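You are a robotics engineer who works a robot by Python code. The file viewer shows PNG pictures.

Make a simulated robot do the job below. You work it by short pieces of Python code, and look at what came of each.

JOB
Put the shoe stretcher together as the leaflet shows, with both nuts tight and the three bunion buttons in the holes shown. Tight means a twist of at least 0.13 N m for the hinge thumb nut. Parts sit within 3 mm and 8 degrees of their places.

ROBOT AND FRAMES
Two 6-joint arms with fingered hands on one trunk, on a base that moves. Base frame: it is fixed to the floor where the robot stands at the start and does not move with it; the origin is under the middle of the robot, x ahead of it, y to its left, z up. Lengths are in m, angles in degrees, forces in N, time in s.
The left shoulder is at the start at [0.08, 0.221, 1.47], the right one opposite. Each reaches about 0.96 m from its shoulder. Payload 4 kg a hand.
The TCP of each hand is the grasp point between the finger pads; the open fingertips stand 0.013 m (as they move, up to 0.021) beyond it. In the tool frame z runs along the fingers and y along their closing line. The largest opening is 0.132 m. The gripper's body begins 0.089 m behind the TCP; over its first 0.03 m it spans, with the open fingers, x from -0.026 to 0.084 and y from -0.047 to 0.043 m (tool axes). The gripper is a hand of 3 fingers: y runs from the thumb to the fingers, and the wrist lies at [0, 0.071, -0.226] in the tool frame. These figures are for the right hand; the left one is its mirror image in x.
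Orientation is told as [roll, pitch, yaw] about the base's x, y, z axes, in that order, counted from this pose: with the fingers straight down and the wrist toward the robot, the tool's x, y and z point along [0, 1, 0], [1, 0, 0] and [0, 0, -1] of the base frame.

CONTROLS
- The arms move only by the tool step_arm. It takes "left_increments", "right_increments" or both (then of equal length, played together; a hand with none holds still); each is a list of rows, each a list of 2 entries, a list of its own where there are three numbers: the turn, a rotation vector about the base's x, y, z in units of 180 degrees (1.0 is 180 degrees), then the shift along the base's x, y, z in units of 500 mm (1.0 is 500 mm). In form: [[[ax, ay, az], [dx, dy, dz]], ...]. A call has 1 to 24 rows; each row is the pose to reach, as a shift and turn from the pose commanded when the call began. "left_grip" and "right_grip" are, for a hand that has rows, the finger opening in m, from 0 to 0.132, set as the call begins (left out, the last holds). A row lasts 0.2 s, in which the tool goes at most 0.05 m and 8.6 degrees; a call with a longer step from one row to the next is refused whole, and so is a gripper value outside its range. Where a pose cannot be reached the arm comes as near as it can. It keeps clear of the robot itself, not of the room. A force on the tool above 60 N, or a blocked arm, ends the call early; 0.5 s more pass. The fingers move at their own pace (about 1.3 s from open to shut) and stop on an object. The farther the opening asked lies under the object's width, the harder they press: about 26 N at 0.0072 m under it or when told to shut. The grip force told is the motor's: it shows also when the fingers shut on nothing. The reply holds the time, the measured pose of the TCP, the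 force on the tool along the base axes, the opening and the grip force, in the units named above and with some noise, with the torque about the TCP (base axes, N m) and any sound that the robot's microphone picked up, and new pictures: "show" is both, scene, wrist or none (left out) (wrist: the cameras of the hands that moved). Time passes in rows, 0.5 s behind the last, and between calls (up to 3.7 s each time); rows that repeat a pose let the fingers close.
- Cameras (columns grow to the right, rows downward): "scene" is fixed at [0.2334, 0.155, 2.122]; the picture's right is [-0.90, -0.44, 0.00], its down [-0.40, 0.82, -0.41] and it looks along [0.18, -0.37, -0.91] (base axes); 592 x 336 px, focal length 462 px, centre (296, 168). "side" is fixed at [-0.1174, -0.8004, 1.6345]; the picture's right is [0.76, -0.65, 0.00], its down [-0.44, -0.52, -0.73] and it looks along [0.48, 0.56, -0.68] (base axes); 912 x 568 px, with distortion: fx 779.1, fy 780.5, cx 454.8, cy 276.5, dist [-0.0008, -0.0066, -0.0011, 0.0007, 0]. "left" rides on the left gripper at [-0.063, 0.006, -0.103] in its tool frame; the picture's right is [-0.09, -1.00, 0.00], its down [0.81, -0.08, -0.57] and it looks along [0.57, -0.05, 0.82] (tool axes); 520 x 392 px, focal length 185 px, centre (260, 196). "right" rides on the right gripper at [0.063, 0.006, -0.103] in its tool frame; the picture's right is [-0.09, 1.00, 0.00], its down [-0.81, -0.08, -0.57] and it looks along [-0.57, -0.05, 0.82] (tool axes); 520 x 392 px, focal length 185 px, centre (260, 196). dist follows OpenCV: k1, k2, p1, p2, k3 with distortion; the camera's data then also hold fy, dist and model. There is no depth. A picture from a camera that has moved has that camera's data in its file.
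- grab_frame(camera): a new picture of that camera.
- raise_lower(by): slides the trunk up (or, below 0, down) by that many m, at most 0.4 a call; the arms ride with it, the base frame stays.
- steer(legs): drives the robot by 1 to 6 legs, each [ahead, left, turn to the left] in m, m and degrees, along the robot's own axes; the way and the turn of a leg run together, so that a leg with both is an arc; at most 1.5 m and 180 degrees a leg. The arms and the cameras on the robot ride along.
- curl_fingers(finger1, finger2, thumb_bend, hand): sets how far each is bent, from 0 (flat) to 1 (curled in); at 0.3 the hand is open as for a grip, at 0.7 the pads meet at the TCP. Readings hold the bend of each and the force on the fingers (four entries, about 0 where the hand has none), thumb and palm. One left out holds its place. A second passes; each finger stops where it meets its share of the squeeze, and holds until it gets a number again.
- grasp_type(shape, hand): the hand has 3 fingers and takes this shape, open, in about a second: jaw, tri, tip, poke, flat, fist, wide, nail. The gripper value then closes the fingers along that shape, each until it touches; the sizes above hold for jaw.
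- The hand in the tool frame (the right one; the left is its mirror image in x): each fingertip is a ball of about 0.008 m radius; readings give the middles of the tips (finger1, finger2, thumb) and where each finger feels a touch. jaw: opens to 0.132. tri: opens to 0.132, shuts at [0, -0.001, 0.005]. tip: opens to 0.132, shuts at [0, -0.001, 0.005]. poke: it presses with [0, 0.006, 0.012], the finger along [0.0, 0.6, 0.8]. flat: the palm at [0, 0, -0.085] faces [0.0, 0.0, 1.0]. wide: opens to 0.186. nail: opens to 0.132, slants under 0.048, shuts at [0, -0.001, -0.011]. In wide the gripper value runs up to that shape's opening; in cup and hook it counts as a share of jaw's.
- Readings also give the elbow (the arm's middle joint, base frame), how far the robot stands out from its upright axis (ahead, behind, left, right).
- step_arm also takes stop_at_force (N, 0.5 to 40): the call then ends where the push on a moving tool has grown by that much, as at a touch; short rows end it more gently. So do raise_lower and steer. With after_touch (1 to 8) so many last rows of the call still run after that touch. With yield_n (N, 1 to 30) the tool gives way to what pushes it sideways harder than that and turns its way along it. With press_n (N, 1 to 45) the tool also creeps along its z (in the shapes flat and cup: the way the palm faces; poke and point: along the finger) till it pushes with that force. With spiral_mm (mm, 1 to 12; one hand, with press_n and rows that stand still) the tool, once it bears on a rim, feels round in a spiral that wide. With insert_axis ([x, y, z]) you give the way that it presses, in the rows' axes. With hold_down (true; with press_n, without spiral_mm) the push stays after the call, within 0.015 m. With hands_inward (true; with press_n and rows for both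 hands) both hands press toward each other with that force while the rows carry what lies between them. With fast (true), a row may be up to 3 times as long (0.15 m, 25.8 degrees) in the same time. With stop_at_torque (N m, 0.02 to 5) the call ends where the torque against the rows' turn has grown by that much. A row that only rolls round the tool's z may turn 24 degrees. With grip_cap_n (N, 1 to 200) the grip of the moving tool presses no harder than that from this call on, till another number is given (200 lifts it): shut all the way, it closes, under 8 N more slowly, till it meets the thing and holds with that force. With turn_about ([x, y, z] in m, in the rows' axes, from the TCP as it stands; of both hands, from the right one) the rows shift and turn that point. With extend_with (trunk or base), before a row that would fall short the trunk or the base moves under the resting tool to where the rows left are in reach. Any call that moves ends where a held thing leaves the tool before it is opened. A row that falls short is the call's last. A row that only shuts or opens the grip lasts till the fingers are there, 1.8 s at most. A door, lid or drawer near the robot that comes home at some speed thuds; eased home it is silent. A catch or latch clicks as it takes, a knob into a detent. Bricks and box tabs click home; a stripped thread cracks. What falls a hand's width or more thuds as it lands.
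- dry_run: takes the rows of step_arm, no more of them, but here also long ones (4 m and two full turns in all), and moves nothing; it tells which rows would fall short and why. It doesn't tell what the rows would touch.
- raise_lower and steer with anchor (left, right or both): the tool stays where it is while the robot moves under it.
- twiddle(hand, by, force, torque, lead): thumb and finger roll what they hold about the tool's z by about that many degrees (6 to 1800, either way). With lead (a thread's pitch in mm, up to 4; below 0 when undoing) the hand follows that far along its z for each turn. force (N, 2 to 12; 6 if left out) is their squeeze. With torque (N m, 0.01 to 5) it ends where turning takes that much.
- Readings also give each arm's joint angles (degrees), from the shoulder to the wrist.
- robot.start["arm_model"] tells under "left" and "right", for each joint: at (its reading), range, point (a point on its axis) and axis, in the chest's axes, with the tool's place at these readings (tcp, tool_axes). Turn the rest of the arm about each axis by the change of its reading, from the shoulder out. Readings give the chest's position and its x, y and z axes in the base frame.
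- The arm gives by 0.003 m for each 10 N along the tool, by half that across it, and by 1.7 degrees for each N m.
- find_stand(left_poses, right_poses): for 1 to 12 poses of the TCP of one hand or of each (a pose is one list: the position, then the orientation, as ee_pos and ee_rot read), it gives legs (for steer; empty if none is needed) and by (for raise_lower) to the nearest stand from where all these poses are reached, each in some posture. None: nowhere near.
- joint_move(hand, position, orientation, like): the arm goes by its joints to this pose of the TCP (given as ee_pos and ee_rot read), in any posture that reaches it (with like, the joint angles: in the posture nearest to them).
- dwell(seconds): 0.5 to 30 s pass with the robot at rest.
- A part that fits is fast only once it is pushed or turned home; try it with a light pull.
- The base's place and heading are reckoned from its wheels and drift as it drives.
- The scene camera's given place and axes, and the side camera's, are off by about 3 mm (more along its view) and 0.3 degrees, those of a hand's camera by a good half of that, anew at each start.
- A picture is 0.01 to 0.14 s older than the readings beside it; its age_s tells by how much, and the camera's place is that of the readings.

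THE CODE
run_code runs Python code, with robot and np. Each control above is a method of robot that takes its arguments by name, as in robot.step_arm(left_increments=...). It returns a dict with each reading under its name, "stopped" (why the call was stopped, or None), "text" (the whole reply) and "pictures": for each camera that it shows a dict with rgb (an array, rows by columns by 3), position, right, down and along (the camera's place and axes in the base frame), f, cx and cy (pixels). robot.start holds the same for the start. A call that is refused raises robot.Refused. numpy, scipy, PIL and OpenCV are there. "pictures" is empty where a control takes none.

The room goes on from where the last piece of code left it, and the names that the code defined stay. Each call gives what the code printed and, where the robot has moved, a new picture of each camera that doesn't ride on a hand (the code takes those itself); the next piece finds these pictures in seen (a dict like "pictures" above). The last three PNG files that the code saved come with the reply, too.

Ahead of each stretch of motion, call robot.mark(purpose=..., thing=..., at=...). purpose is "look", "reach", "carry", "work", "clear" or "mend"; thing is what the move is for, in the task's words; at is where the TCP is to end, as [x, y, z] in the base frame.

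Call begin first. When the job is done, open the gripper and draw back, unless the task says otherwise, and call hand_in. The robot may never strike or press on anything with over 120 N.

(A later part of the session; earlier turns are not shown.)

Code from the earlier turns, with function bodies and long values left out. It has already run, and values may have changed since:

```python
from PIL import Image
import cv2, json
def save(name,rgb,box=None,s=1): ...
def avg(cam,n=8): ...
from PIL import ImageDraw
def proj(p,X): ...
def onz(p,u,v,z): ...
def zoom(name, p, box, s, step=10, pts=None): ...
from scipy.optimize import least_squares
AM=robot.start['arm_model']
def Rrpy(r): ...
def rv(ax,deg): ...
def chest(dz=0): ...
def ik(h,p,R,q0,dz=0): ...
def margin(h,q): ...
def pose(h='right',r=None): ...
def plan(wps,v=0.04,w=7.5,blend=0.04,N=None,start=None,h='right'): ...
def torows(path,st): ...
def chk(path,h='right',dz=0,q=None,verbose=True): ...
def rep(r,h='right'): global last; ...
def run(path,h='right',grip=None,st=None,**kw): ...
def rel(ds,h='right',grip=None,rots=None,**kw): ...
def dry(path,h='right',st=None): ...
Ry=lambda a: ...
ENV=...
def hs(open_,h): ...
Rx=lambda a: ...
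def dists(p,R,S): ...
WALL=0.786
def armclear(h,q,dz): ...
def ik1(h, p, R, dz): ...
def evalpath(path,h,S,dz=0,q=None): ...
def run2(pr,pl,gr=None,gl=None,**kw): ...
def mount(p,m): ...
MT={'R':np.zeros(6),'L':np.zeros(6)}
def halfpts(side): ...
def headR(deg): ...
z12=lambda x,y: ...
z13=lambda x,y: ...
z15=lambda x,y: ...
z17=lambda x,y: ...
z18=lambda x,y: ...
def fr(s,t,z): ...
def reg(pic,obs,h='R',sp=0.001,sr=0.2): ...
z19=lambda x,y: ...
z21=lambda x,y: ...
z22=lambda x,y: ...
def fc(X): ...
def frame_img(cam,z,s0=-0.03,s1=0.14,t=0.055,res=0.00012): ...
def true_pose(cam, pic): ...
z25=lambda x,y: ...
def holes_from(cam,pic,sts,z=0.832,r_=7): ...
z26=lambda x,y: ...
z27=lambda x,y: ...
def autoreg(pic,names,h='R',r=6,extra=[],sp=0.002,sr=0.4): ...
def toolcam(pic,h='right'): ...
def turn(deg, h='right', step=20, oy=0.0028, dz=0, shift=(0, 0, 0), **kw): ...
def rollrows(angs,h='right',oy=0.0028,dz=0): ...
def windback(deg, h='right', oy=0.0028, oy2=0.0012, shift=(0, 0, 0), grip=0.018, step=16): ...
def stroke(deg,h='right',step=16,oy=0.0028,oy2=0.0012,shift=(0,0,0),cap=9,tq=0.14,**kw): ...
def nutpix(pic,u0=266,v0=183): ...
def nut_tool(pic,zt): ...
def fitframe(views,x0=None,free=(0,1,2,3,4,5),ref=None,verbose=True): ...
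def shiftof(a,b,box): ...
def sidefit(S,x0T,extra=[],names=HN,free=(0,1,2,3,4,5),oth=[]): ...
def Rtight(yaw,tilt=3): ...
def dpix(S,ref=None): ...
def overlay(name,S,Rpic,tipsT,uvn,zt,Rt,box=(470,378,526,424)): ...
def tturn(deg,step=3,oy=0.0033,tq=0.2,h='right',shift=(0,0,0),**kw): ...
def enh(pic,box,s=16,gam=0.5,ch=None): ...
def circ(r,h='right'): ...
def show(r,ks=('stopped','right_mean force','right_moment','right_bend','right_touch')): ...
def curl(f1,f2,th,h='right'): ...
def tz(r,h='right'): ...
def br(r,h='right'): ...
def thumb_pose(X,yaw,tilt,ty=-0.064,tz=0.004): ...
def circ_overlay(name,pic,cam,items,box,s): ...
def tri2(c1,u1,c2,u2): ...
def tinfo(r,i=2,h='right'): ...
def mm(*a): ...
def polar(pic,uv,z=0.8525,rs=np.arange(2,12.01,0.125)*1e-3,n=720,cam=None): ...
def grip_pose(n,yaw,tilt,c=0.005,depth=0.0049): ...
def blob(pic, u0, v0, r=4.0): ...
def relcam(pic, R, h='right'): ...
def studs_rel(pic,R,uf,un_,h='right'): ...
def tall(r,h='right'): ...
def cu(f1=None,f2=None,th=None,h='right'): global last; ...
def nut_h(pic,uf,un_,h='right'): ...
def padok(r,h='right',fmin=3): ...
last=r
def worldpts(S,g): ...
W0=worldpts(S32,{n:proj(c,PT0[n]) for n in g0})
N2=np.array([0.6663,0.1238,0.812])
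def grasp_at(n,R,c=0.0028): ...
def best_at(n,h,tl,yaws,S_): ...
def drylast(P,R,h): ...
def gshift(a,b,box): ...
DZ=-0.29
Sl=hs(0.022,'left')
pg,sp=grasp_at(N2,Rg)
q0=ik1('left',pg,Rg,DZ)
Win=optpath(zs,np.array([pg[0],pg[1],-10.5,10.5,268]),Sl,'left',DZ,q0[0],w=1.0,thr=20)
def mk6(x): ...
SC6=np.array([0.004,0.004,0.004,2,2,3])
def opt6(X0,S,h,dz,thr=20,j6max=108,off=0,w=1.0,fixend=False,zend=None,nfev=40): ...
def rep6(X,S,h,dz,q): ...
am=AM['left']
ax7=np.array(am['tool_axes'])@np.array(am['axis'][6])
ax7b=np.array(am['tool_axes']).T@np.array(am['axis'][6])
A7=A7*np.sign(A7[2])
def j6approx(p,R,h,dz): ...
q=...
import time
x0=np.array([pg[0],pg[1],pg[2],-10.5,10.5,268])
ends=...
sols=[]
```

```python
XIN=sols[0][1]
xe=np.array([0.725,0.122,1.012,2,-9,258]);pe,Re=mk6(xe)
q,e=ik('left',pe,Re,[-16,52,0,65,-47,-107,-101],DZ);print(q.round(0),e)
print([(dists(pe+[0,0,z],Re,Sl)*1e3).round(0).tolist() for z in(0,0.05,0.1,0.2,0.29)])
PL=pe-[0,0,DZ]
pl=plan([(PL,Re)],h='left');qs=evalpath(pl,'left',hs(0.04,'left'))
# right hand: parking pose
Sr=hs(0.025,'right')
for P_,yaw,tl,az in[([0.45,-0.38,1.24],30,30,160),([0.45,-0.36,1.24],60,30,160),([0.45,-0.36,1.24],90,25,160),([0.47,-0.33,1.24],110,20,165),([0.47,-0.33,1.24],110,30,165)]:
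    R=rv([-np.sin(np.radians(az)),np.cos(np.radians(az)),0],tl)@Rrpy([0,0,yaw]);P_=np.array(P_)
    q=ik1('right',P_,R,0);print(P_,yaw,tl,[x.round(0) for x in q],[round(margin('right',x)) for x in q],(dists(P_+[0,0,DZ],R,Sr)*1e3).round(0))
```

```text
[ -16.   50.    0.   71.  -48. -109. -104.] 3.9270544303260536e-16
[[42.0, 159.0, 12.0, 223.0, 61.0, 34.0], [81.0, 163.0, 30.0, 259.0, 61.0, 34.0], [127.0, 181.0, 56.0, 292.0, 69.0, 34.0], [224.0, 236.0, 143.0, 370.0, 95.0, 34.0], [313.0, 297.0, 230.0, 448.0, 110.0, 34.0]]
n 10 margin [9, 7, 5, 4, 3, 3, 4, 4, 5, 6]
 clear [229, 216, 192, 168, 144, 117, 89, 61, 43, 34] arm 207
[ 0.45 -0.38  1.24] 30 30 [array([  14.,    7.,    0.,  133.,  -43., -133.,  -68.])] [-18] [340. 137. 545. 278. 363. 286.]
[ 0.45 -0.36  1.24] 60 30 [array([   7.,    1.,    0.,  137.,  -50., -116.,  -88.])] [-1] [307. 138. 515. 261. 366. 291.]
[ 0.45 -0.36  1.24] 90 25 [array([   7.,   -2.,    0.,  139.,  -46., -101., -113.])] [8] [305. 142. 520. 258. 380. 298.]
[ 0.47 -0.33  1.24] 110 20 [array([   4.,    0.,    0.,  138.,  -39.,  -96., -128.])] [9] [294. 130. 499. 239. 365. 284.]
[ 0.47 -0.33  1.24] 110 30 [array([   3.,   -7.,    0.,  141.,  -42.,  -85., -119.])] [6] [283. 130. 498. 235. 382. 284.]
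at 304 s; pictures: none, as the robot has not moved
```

```python
def tl_(yaw,tl,az): return rv([-np.sin(np.radians(az)),np.cos(np.radians(az)),0],tl)@Rrpy([0,0,yaw])
wr=[(np.array([0.228,-0.442,0.835]),tl_(-90,4,90)),(np.array([0.24,-0.46,0.90]),tl_(-70,14,130)),(np.array([0.33,-0.50,0.98]),tl_(-10,28,135)),(np.array([0.39,-0.52,1.10]),tl_(50,28,135)),(np.array([0.42,-0.52,1.23]),tl_(95,18,140))]
pr=plan(wr,v=0.045,w=8.3,blend=0.03);print(len(pr))
qs=chk(pr,'right',verbose=False);print([round(margin('right',q)) for q in qs],qs[-1].round(0))
print((dists(wr[-1][0]+[0,0,DZ],wr[-1][1],Sr)*1e3).round(0))
xe=np.array([0.726,0.114,1.015,2,-9,258]);pe,Re=mk6(xe);PL=pe-[0,0,DZ]
print([(dists(pe+[0,0,z],Re,Sl)*1e3).round(0).tolist() for z in(0,0.05,0.1,0.2,0.29)])
```

```text
25
[11, 8, 6, 5, 5, 5, 6, 6, 8, 9, 11, 12, 12, 13, 15, 17, 20, 23, 25, 25, 23, 20, 19, 18, 17] [  33.    5.    0.  130.  -32.  -89. -136.]
[436. 156. 641. 394. 451. 320.]
[[41.0, 151.0, 20.0, 228.0, 56.0, 33.0], [82.0, 156.0, 38.0, 261.0, 56.0, 33.0], [128.0, 176.0, 64.0, 295.0, 65.0, 33.0], [226.0, 232.0, 148.0, 373.0, 88.0, 33.0], [315.0, 295.0, 234.0, 451.0, 105.0, 33.0]]
at 304 s; pictures: none, as the robot has not moved
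```

```python
wr[-1]=(np.array([0.42,-0.52,1.23]),tl_(86,19,140))
pr=plan(wr,v=0.045,w=8.3,blend=0.03,N=24);pl=plan([(PL,Re)],h='left',N=24)
d=robot.dry_run(right_increments=torows(pr,pose('right')),left_increments=torows(pl,pose('left')));print(d['text'].split('\n')[0][:300])
if 'every row is in reach' in d['text'].split('\n')[0]:
    robot.mark(purpose='reach',thing='second hinge thumb nut',at=PL.round(3).tolist())
    r=run2(pr,pl,gr=0.024,gl=0.022)
    L1=avg('left',10);save('l.png',L1['rgb'],None,2)
    S104=avg('side',10);zoom('s.png',S104,(385,315,590,525),4.5,step=10)
```

```text
every row is in reach
t 309.7 stopped None
  ee_pos [0.4206, -0.5191, 1.2308];  ee_rot [-15.2, 11.0, 84.5];  force [-0.7, -0.3, -0.3];  moment [0.02, 0.0, -0.01];  gripper_width 0.023;  grasp_force 0.1;  finger forces [0.1, 0.0, 0.0, 0.0, 0.0, 0.0];  fingertips [[0.0122, 0.0197, 0.0057], [-0.0118, 0.0188, 0.0049], [-0.0004, -0.0222, 0.004]];  joint angles [32.2, 5.4, 0.0, 130.1, -36.8, -93.3, -129.3]; chest [0.0047, -0.0016, 1.5843]
  | left joints allow a turn about the tool's z of: [70.0, -10.0]
  | right joints allow a turn about the tool's z of: [30.0, -40.0]
  left [0.7286, 0.1148, 1.3032] [8.3, 3.6, -101.6] [0.2, 0.2, -0.5]
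at 310 s; pictures: scene, side, l.png, s.png
```

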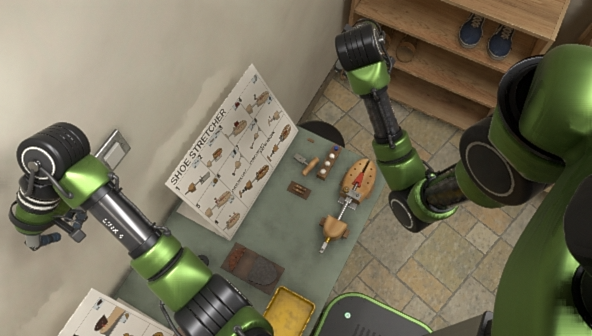

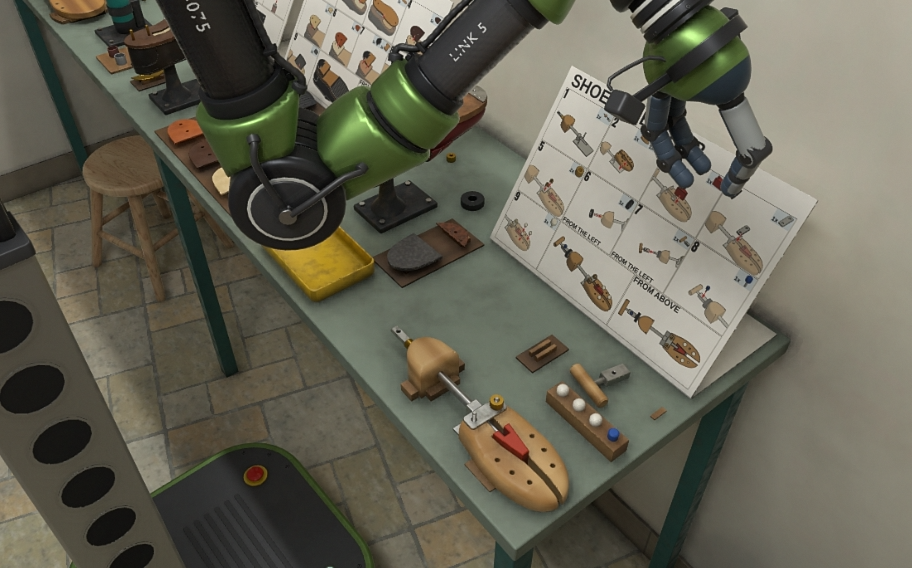

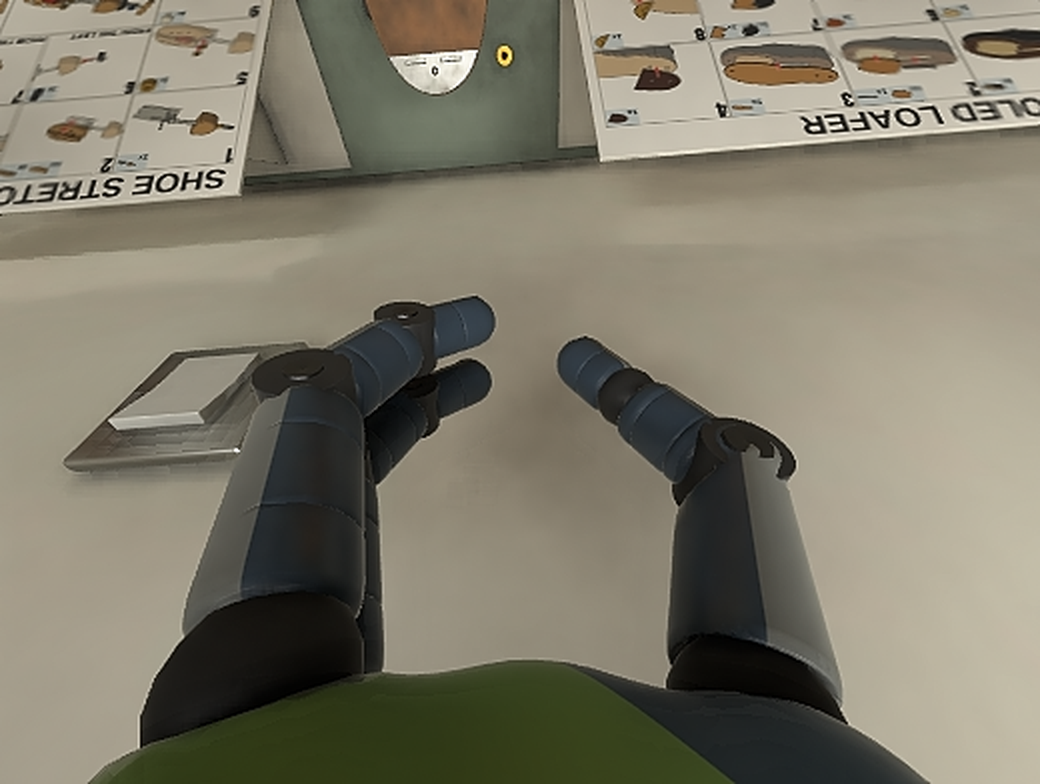

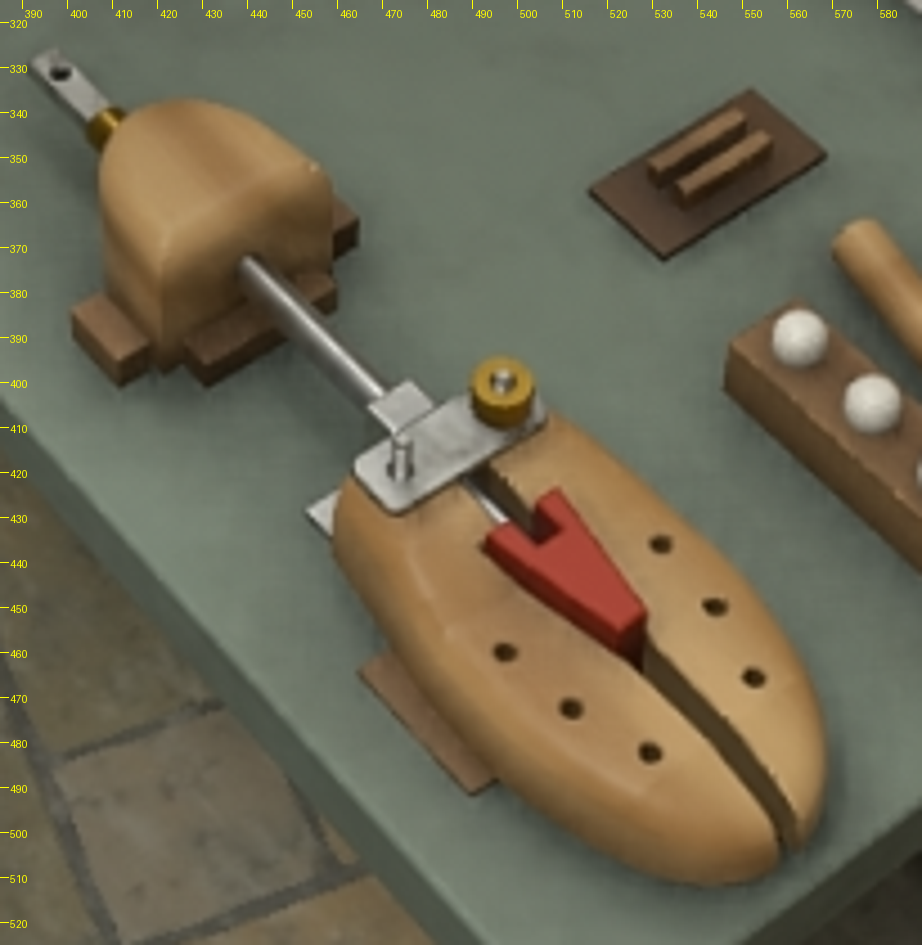

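```python
def mL(p): return mount(p,MT['L'])
def envov(name,pic,box,s,cam=None,step=25):
    cam=cam or mL(pic);zoom(name,pic,box,s,step=20);im=Image.open(name);d=ImageDraw.Draw(im)
    cols={'shoe':(0,255,0),'leaf1':(255,0,0),'leaf2':(255,0,255),'switch':(0,255,255)}
    for k,col in cols.items():
        X=ENV[k];X=X[((X-cam['position'])@np.array(cam['along']))>0.02];U=proj(cam,X)
        if len(U)<3: continue
        U=U[(np.abs(U[:,0])<3000)&(np.abs(U[:,1])<3000)]
        hull=cv2.convexHull(((U-box[:2])*s).astype(np.float32))[:,0];d.line([tuple(x) for x in hull]+[tuple(hull[0])],fill=col)
    W_=np.array([[WALL+0.047*y,y,0.802] for y in np.linspace(-0.2,0.4,30)]);d.line([tuple((u-box[:2])*s) for u in proj(cam,W_)],fill=(255,255,0))
    P_=[tuple((proj(cam,N2+[0.0085*np.cos(a),0.0085*np.sin(a),0])-box[:2])*s) for a in np.linspace(0,6.29,30)];d.line(P_,fill=(255,0,0))
    im.save(name)
envov('a.png',L1,(20,0,360,250),3.2)
W2=worldpts(S104,{'tang':(398.5,331),'hA1':(497.2,459.8),'hA2':(512,472.5),'hA3':(529.6,482.3),'hB1':(532,435.8),'hB2':(543.8,449.6),'hB3':(552.6,465.4)})
for n in W2: print(n,((W2[n]-W0[n])*1e3).round(1))
```

```text
tang [-0.1 -0.2  0. ]
hA1 [ 0.9 -0.8  0. ]
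hA2 [ 1.  -0.8  0. ]
hA3 [ 1.1 -0.7  0. ]
hB1 [ 0.5 -0.3 -0. ]
hB2 [ 0.8 -0.6 -0. ]
hB3 [ 0.6 -0.6  0. ]
at 310 s; pictures: a.png
```

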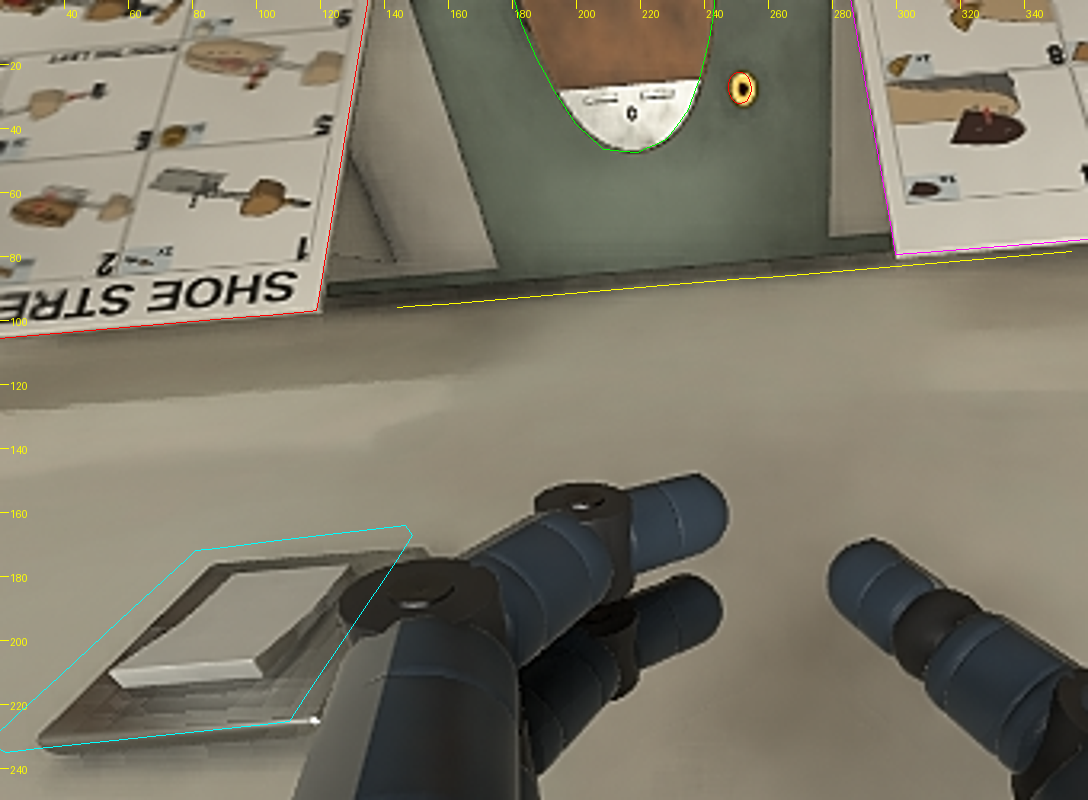

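```python
robot.mark(purpose='reach',thing='second hinge thumb nut',at=[0.727,0.114,1.014])
r=robot.raise_lower(by=-0.29);rep(r,'left');print(r['right_ee_pos'],r['right_force'])
L2=avg('left',10);envov('a.png',L2,(60,0,460,300),2.7)
```

```text
t 313.8 stopped None
  ee_pos [0.7265, 0.1157, 1.0132];  ee_rot [8.4, 3.6, -101.5];  force [0.0, -0.1, -0.9];  moment [0.0, 0.01, 0.0];  gripper_width 0.0228;  grasp_force 0.0;  finger forces [0.0, 0.0, 0.0, 0.0, 0.1, 0.0];  fingertips [[-0.0122, 0.0182, 0.0044], [0.0116, 0.0177, 0.005], [0.0004, -0.0198, 0.0037]];  joint angles [-16.9, 49.9, 0.0, 72.3, -47.7, -109.9, -103.9]; chest [0.0042, -0.0001, 1.2972]
[0.42, -0.5206, 0.9421] [0.5, 0.3, 1.1]
at 314 s; pictures: scene, side, a.png
```

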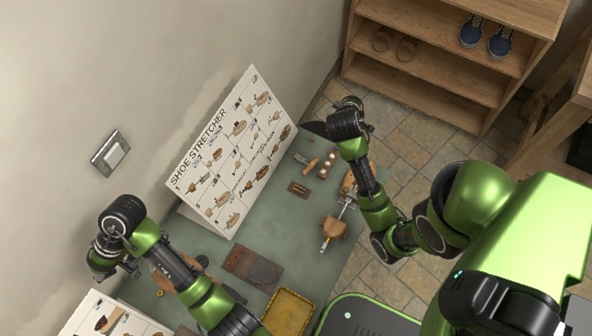

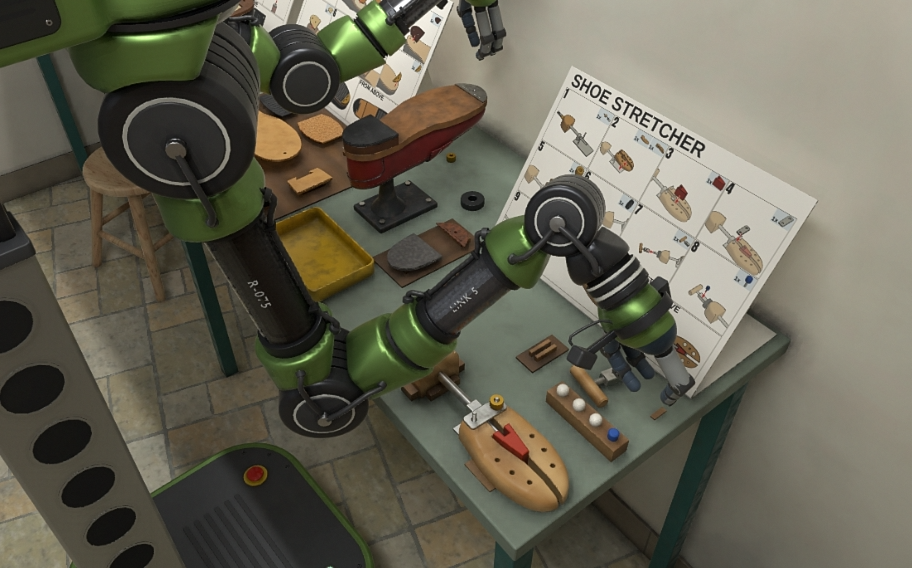

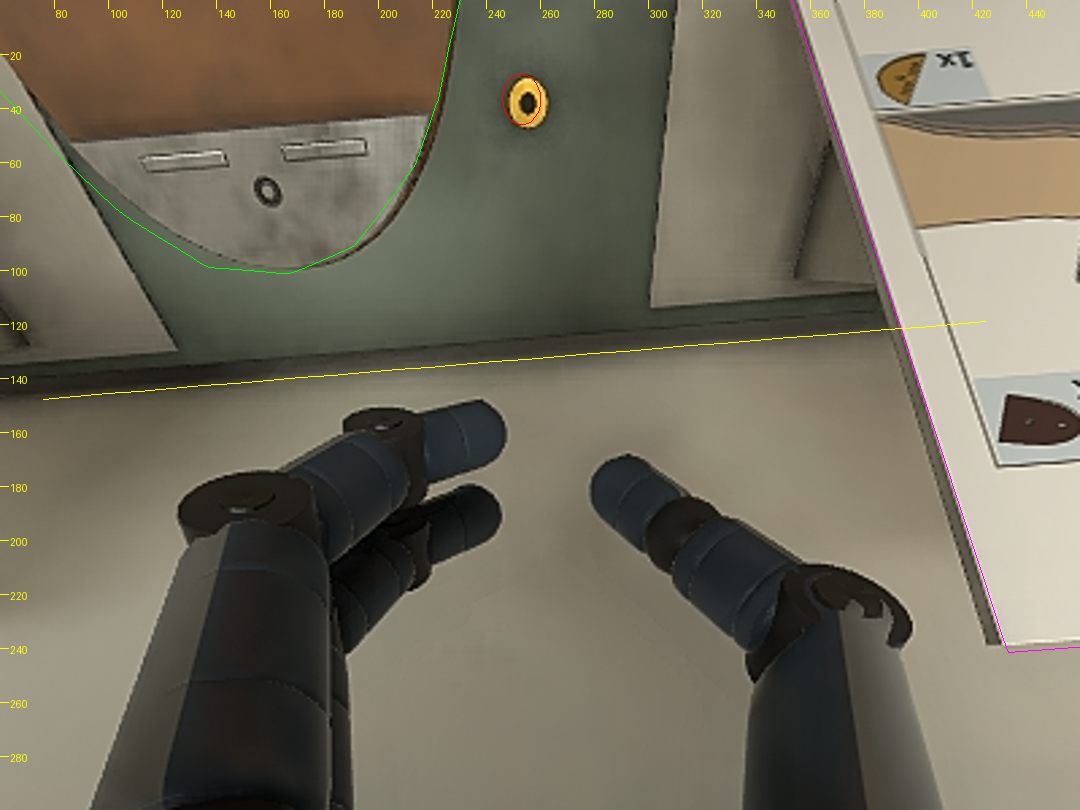

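```python
wp=[mk6(x) for x in XIN[::-1][1:-1]]
pl=plan(wp,v=0.03,blend=0.012,h='left');qs=evalpath(pl,'left',Sl);print(dry(pl,'left'))
robot.mark(purpose='reach',thing='second hinge thumb nut',at=pg.round(4).tolist())
r=run(pl,'left');br(r,'left')
L3=avg('left',12);envov('a.png',L3,(140,40,380,260),4.5)
S105=avg('side',8);save('s.png',S105['rgb'],(380,40,560,220),5)
```

```text
n 9 margin [6, 8, 8, 9, 10, 11, 11, 11, 11]
 clear [18, 21, 19, 19, 19, 19, 19, 19, 19] arm 33
every row is in reach
t 316.6 stopped None
  ee_pos [0.6888, 0.1317, 0.8317];  ee_rot [-8.3, -10.0, -90.4];  force [0.2, 0.4, -0.9];  moment [0.0, -0.03, -0.01];  gripper_width 0.0228;  grasp_force 0.1;  finger forces [0.0, 0.0, 0.1, 0.0, 0.0, 0.0];  fingertips [[-0.0122, 0.0182, 0.0044], [0.0116, 0.0177, 0.005], [0.0004, -0.0198, 0.0037]];  joint angles [-10.6, 48.2, 0.0, 46.6, -29.4, -105.3, -88.8]; chest [0.0045, 0.0001, 1.2972]
  | left joints allow a turn about the tool's z of: [90.0, -20.0]
t 316.6 F [0.2, 0.4, -0.9] mean None M [0.0, -0.03, -0.01] ff [0.0, 0.0, 0.0] tips [[-12.2, 18.2, 4.4], [11.6, 17.7, 5.0], [0.4, -19.8, 3.7]] touch None b [0.64, 0.64, 0.63]
Traceback (most recent call last):
  File "code215", line 6, in <module>
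    L3=avg('left',12);envov('a.png',L3,(140,40,380,260),4.5)
                      ~~~~~^^^^^^^^^^^^^^^^^^^^^^^^^^^^^^^^^
  File "code213", line 7, in envov
    X=ENV[k];X=X[((X-cam['position'])@np.array(cam['along']))>0.02];U=proj(cam,X)
                                                                      ~~~~^^^^^^^
  File "code3", line 18, in proj
    return o if len(o)>1 else o[0]
                              ~^^^
IndexError: index 0 is out of bounds for axis 0 with size 0
at 317 s; pictures: scene, side, a.png
```

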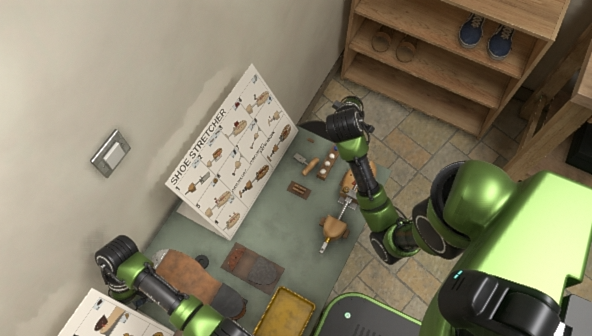

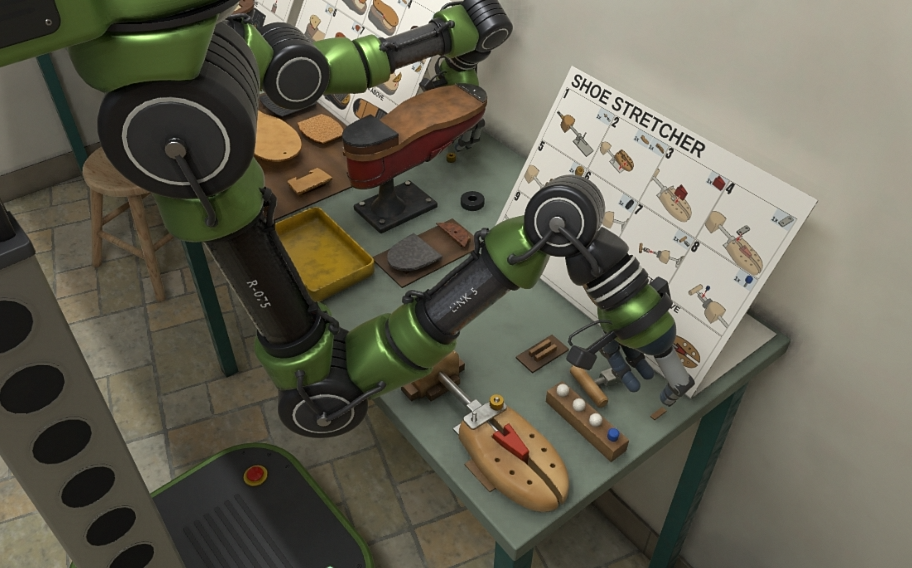

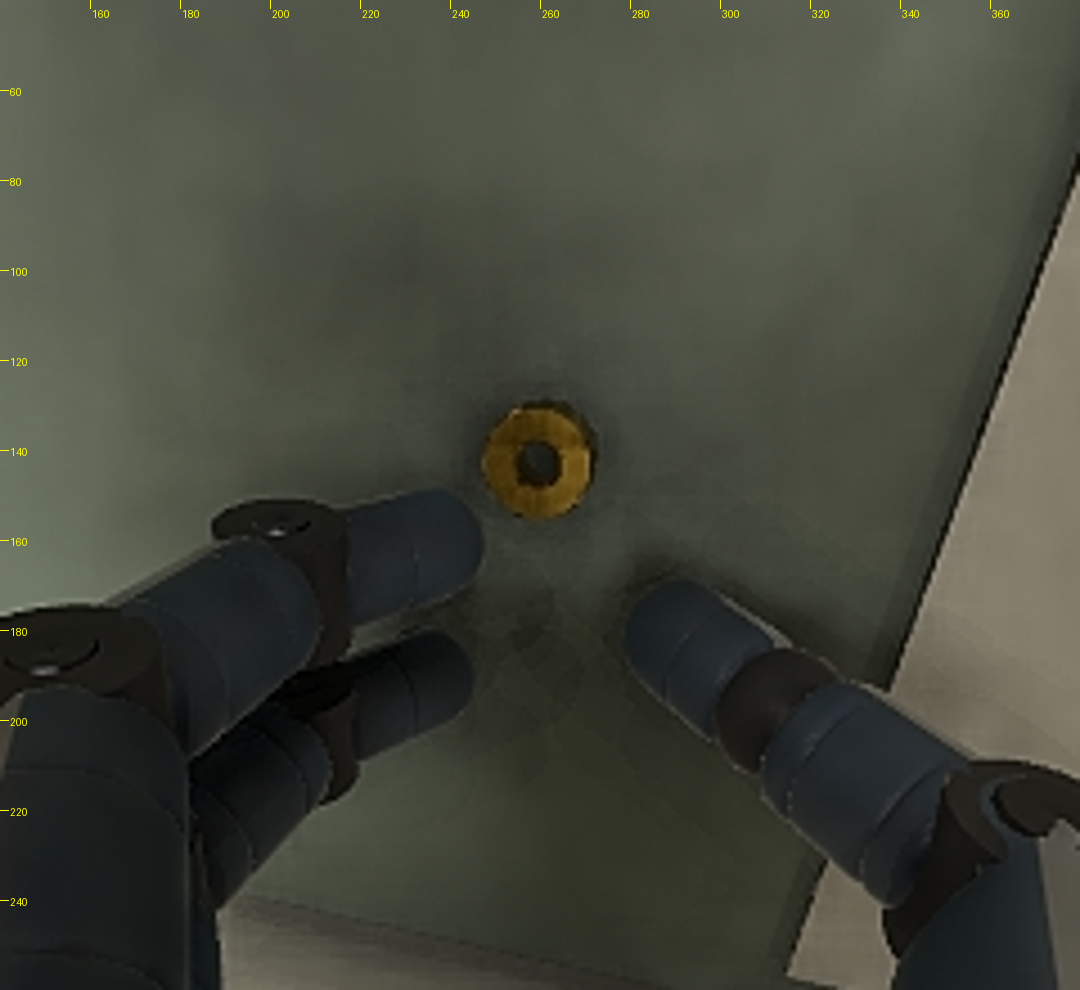

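```python
p,R=pose('left');cl=mL(L3)
tp=[p+R@np.array(t) for t in last['left_fingertips']]
n2=onz(cl,259.6,142.8,0.812);print(n2,(n2-p)*1e3,R.T@(n2-p)*1e3)
circ_overlay('a.png',L3,cl,[('ball',t,0.008) for t in tp]+[('c',n2,0.0085),('c',n2-[0,0,0.01],0.0085)],(205,120,315,215),10)
for L_,uv in((L1,(252.2,27.7)),(L2,(255.4,37.8))): print(onz(mL(L_),*uv,0.812))
```

```text
[0.6663 0.1262 0.812 ] [-22.5329  -5.5405 -19.7   ] [-19.3147   2.1902  23.4236]
[0.6668 0.1262 0.812 ]
[0.6673 0.1263 0.812 ]
at 317 s; pictures: a.png
```

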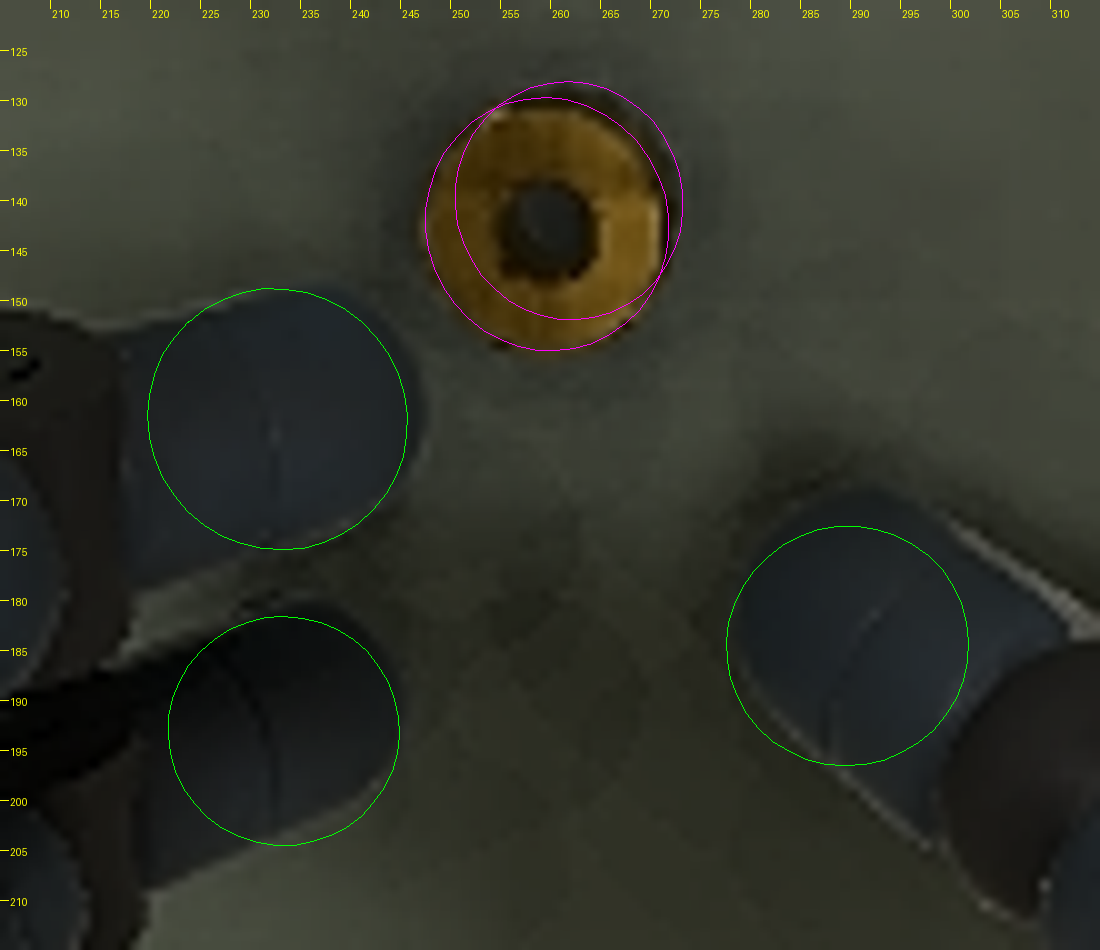

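```python
N2=np.array([0.6667,0.1258,0.812])
Sl2=hs(0.018,'left')
b=[]
for yaw in range(250,305,5):
    for rx in np.arange(-13,1,1.0):
        for ry in np.arange(0,14,1.0):
            R=Ry(ry)@Rx(rx)@Rrpy([0,0,yaw]);p_,sp=grasp_at(N2,R)
            if sp<0.0055:
                d=dists(p_,R,Sl2)*1e3
                b.append((round(sp*1e3,1),round(d.min(),1),yaw,rx,ry,d.round(0).tolist()))
for lim in(3.0,3.5,4.0,4.5,5.0,5.5):
    c_=[x for x in b if x[0]<=lim];print(lim,max(c_,key=lambda x:x[1]))
```

```text
3.0 (np.float64(3.0), np.float64(-1.4), 275, np.float64(-7.0), np.float64(4.0), [-1.0, 132.0, 12.0, 80.0, 149.0, 49.0])
3.5 (np.float64(3.5), np.float64(1.5), 270, np.float64(-6.0), np.float64(8.0), [2.0, 127.0, 19.0, 85.0, 144.0, 38.0])
4.0 (np.float64(3.9), np.float64(3.7), 270, np.float64(-7.0), np.float64(8.0), [4.0, 131.0, 17.0, 85.0, 146.0, 38.0])
4.5 (np.float64(4.5), np.float64(7.6), 270, np.float64(-8.0), np.float64(9.0), [8.0, 135.0, 18.0, 85.0, 147.0, 34.0])
5.0 (np.float64(5.0), np.float64(9.8), 265, np.float64(-7.0), np.float64(12.0), [10.0, 132.0, 24.0, 86.0, 144.0, 28.0])
5.5 (np.float64(5.4), np.float64(12.2), 270, np.float64(-10.0), np.float64(9.0), [12.0, 144.0, 15.0, 85.0, 150.0, 35.0])
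at 317 s; pictures: none, as the robot has not moved
```

```python
Rg=Ry(10)@Rx(-8)@Rrpy([0,0,268]);pg,sp=grasp_at(N2,Rg,c=0.002);print(pg,sp)
pl=plan([(pg+[0.006,0.001,0.0125],Rg),(pg+[0,0,0.005],Rg)],v=0.008,blend=0.003,h='left');qs=evalpath(pl,'left',Sl)
r=run(pl,'left')
r=rel([mm(0,0,-2),mm(0,0,-3.5),mm(0,0,-5),mm(0,0,-6.5)],'left',stop_at_force=2);br(r,'left');tall(r,'left')
L4=avg('left',8);zoom('a.png',L4,(205,120,315,225),9,step=5)
```

```text
[0.6675 0.1284 0.8167] 0.004820817695942494
n 5 margin [10, 9, 8, 8, 8]
 clear [19, 14, 11, 11, 10] arm 29
t 317.9 stopped None
  ee_pos [0.6678, 0.1296, 0.8215];  ee_rot [-9.5, -8.4, -90.6];  force [0.0, 0.9, 0.0];  moment [-0.03, 0.03, -0.01];  gripper_width 0.0228;  grasp_force 0.0;  finger forces [0.1, 0.0, 0.1, 0.0, 0.0, 0.0];  fingertips [[-0.0122, 0.0182, 0.0044], [0.0116, 0.0177, 0.005], [0.0004, -0.0198, 0.0037]];  joint angles [-11.7, 44.7, 0.0, 51.2, -31.1, -108.0, -89.7]; chest [0.0044, 0.0001, 1.2971]
  | left joints allow a turn about the tool's z of: [90.0, -30.0]
t 319.2 stopped stopped in row 4 (left hand): the force on the tool changed by as much as was asked; the commanded pose now lies on the row's line, as far along as the tool got
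  ee_pos [0.6682, 0.1287, 0.8184];  ee_rot [-9.6, -8.4, -90.6];  force [-0.1, 0.0, -0.8];  moment [0.0, 0.02, 0.01];  gripper_width 0.0228;  grasp_force 0.0;  finger forces [0.0, 0.1, 0.0, 0.0, 0.1, 0.1];  fingertips [[-0.0122, 0.0182, 0.0044], [0.0116, 0.0177, 0.005], [0.0004, -0.0198, 0.0037]];  joint angles [-11.7, 44.8, 0.0, 50.4, -31.0, -107.5, -89.3]; chest [0.0044, 0.0001, 1.2971]
  | left joints allow a turn about the tool's z of: [90.0, -30.0]
  | stopped in row 4 (left hand): the force on the tool changed by as much as was asked; the commanded pose now lies on the row's line, as far along as the tool got
t 319.2 F [-0.1, 0.0, -0.8] mean None M [0.0, 0.02, 0.01] ff [0.0, 0.1, 0.1] tips [[-12.2, 18.2, 4.4], [11.6, 17.7, 5.0], [0.4, -19.8, 3.7]] touch None b [0.64, 0.64, 0.63]
   0 ball depth -0.4 
   1 ball depth 4.2 
   2 ball depth 6.6 
   circ (array([-0.0007,  0.0009]), 0.0208)
at 319 s; pictures: scene, side, a.png
```

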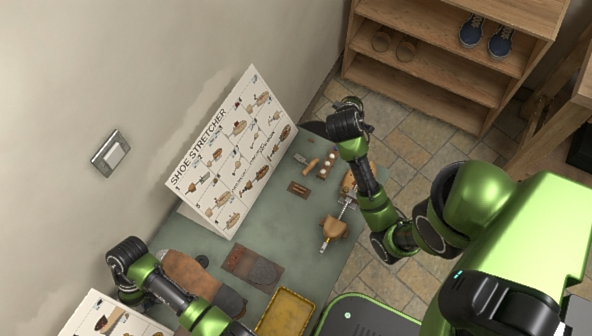

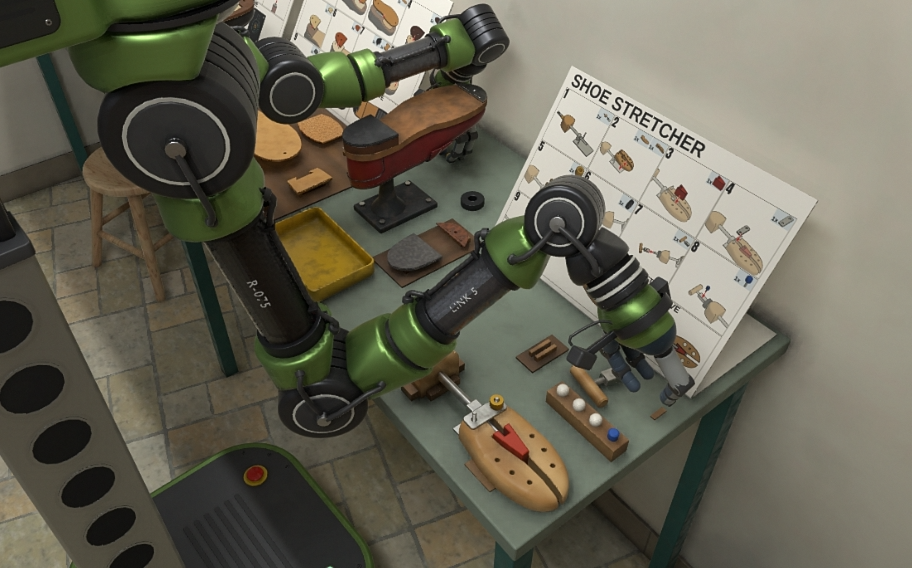

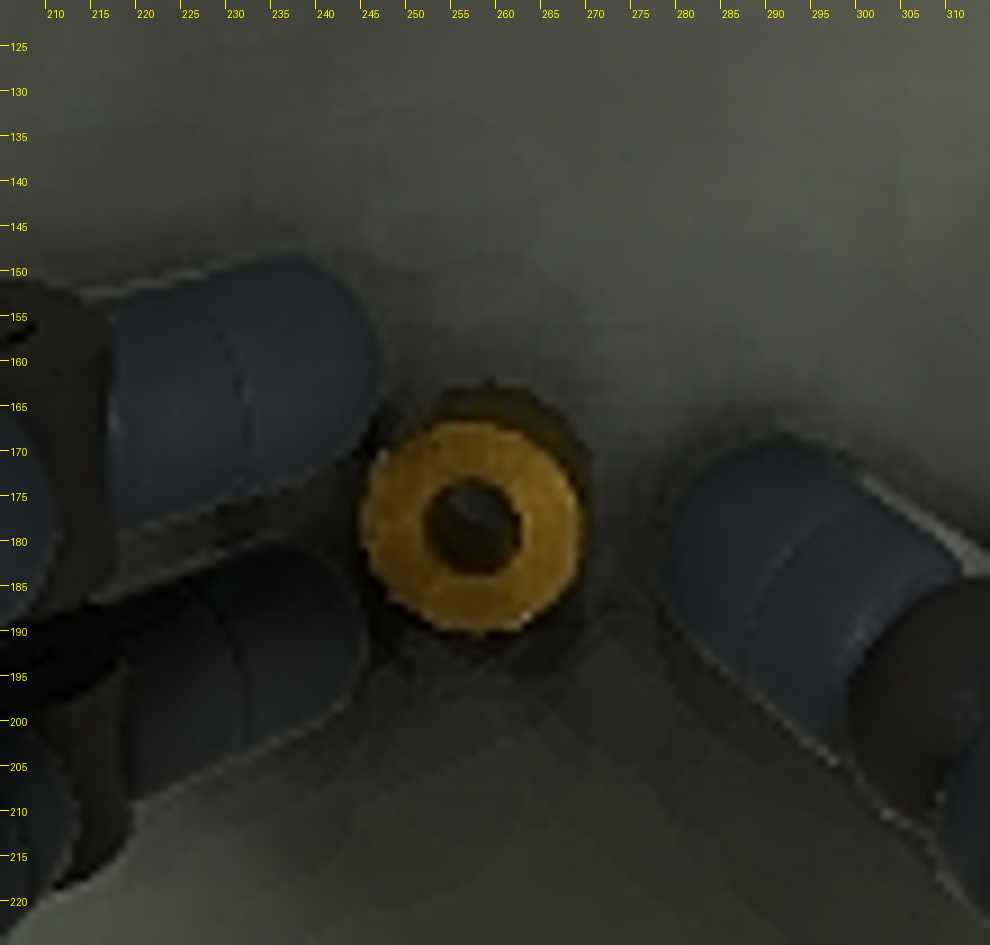

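```python
r=rel([mm(0,0,0)],'left',grip=0.004,grip_cap_n=3);br(r,'left');tall(r,'left')
L5=avg('left',8);zoom('a.png',L5,(205,120,315,225),9,step=5)
```

```text
t 320.3 stopped None
  ee_pos [0.6683, 0.1287, 0.8184];  ee_rot [-9.5, -8.4, -90.6];  force [0.2, -0.8, 1.1];  moment [0.01, -0.04, 0.04];  gripper_width 0.0113;  grasp_force 3.3;  finger forces [0.0, 1.2, 0.0, 0.1, 1.5, 0.0];  fingertips [[-0.0125, 0.0113, 0.0038], [0.0122, 0.0131, 0.0052], [-0.0006, -0.0135, 0.0044]];  joint angles [-11.7, 44.8, 0.0, 50.4, -31.0, -107.4, -89.3]; chest [0.0044, 0.0001, 1.2971]
  | left_mean force: [0.09, 0.24, 0.18]
  | left_touch: [-, [0.0067, 0.0093, 0.008], [0.0007, -0.0057, 0.0055]]
  | right_mean force: [-0.03, 0.15, 0.26]
  | left joints allow a turn about the tool's z of: [90.0, -30.0]
t 320.3 F [0.2, -0.8, 1.1] mean [0.09, 0.24, 0.18] M [0.01, -0.04, 0.04] ff [0.0, 1.2, 1.5] tips [[-12.5, 11.3, 3.8], [12.2, 13.1, 5.2], [-0.6, -13.5, 4.4]] touch [None, [0.0067, 0.0093, 0.008], [0.0007, -0.0057, 0.0055]] b [0.69, 0.67, 0.67]
   0 ball depth 0.0 
   1 ball depth 5.2 touch depth 7.5 dist 7.2
   2 ball depth 6.2 touch depth 6.3 dist 8.0
   circ (array([0.0006, 0.0023]), 0.0159)
at 320 s; pictures: scene, side, a.png
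```

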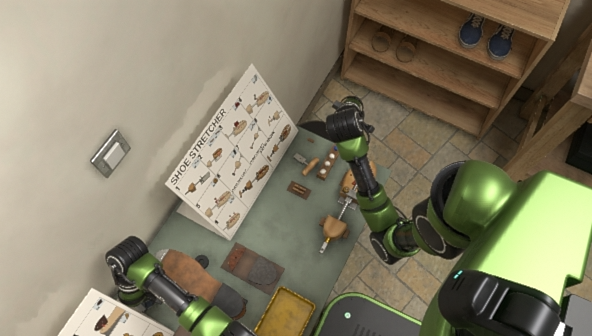

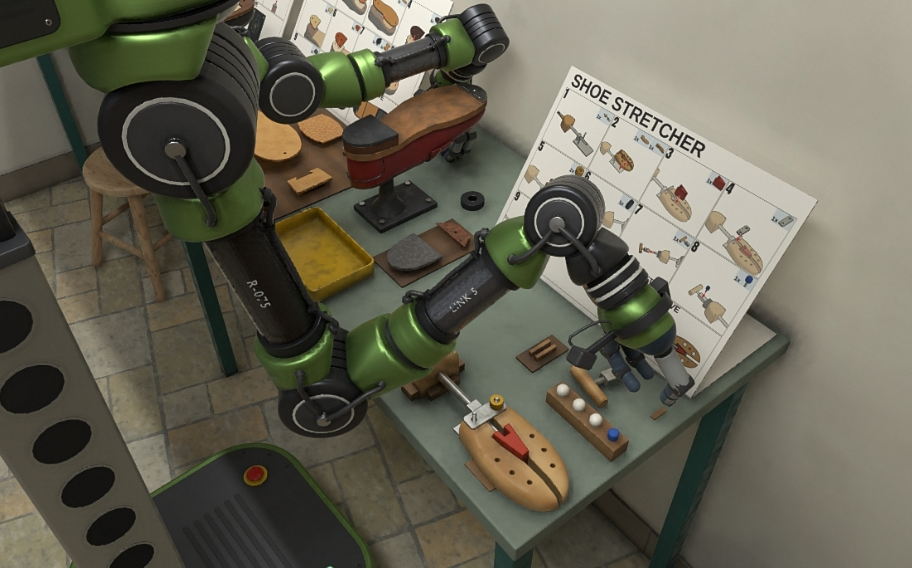

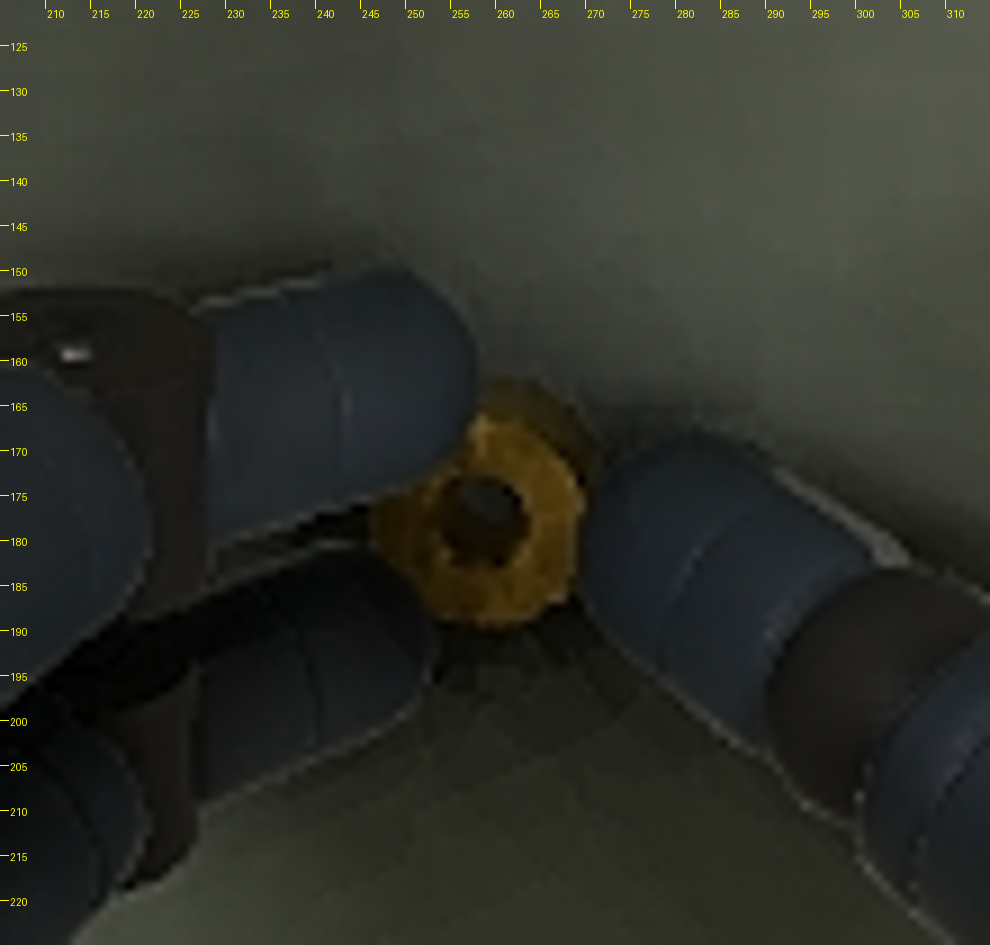

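```python
p,R=pose('left');tb_=np.array([0,-0.0135,0.0044]);B0=p+R@tb_
pl=[]
for k,kr in[(0.1,0),(0.3,0.12),(0.52,0.35),(0.74,0.6),(0.9,0.83),(1,1)]:
    Rk=Ry(10-9.5*kr)@Rx(-8+5.5*kr)@Rrpy([0,0,268]);Rk=Rk@Rg.T@R
    pl.append((B0+np.array([0.037,0.008,-0.0003])*k-Rk@tb_,Rk))
qs=evalpath(pl,'left',hs(0.012,'left'));print(dry(pl,'left'))
robot.mark(purpose='carry',thing='second hinge thumb nut',at=pl[-1][0].round(4).tolist())
r=run(pl,'left');br(r,'left');tall(r,'left')
L6=avg('left',8);zoom('a.png',L6,(205,120,315,225),9,step=5)
```

```text
n 6 margin [9, 11, 12, 14, 15, 16]
 clear [13, 14, 14, 13, 10, 8] arm 21
every row is in reach
t 322.0 stopped None
  ee_pos [0.7037, 0.1367, 0.8179];  ee_rot [-0.3, -2.4, -92.0];  force [-1.4, -1.0, 3.9];  moment [0.0, 0.0, 0.0];  gripper_width 0.0106;  grasp_force 3.0;  finger forces [2.8, 1.3, 0.0, 0.0, 1.6, 0.0];  fingertips [[-0.012, 0.0094, 0.0035], [0.0116, 0.0118, 0.0049], [0.0006, -0.0134, 0.003]];  joint angles [-13.1, 45.2, 0.0, 49.2, -37.4, -100.5, -84.0]; chest [0.0037, -0.0002, 1.2972]
  | left_touch: [[-0.0076, 0.008, 0.0079], [0.0071, 0.0082, 0.0078], [0.0013, -0.0067, 0.0072]]
  | left joints allow a turn about the tool's z of: [80.0, -30.0]
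t 322.0 F [-1.4, -1.0, 3.9] mean None M [0.0, 0.0, 0.0] ff [2.8, 1.3, 1.6] tips [[-12.0, 9.4, 3.5], [11.6, 11.8, 4.9], [0.6, -13.4, 3.0]] touch [[-0.0076, 0.008, 0.0079], [0.0071, 0.0082, 0.0078], [0.0013, -0.0067, 0.0072]] b [0.69, 0.68, 0.67]
   0 ball depth 3.0 touch depth 7.5 dist 6.4
   1 ball depth 4.5 touch depth 7.5 dist 6.5
   2 ball depth 3.6 touch depth 7.5 dist 7.9
   circ (array([0.0007, 0.0015]), 0.0149)
at 322 s; pictures: scene, side, a.png
```

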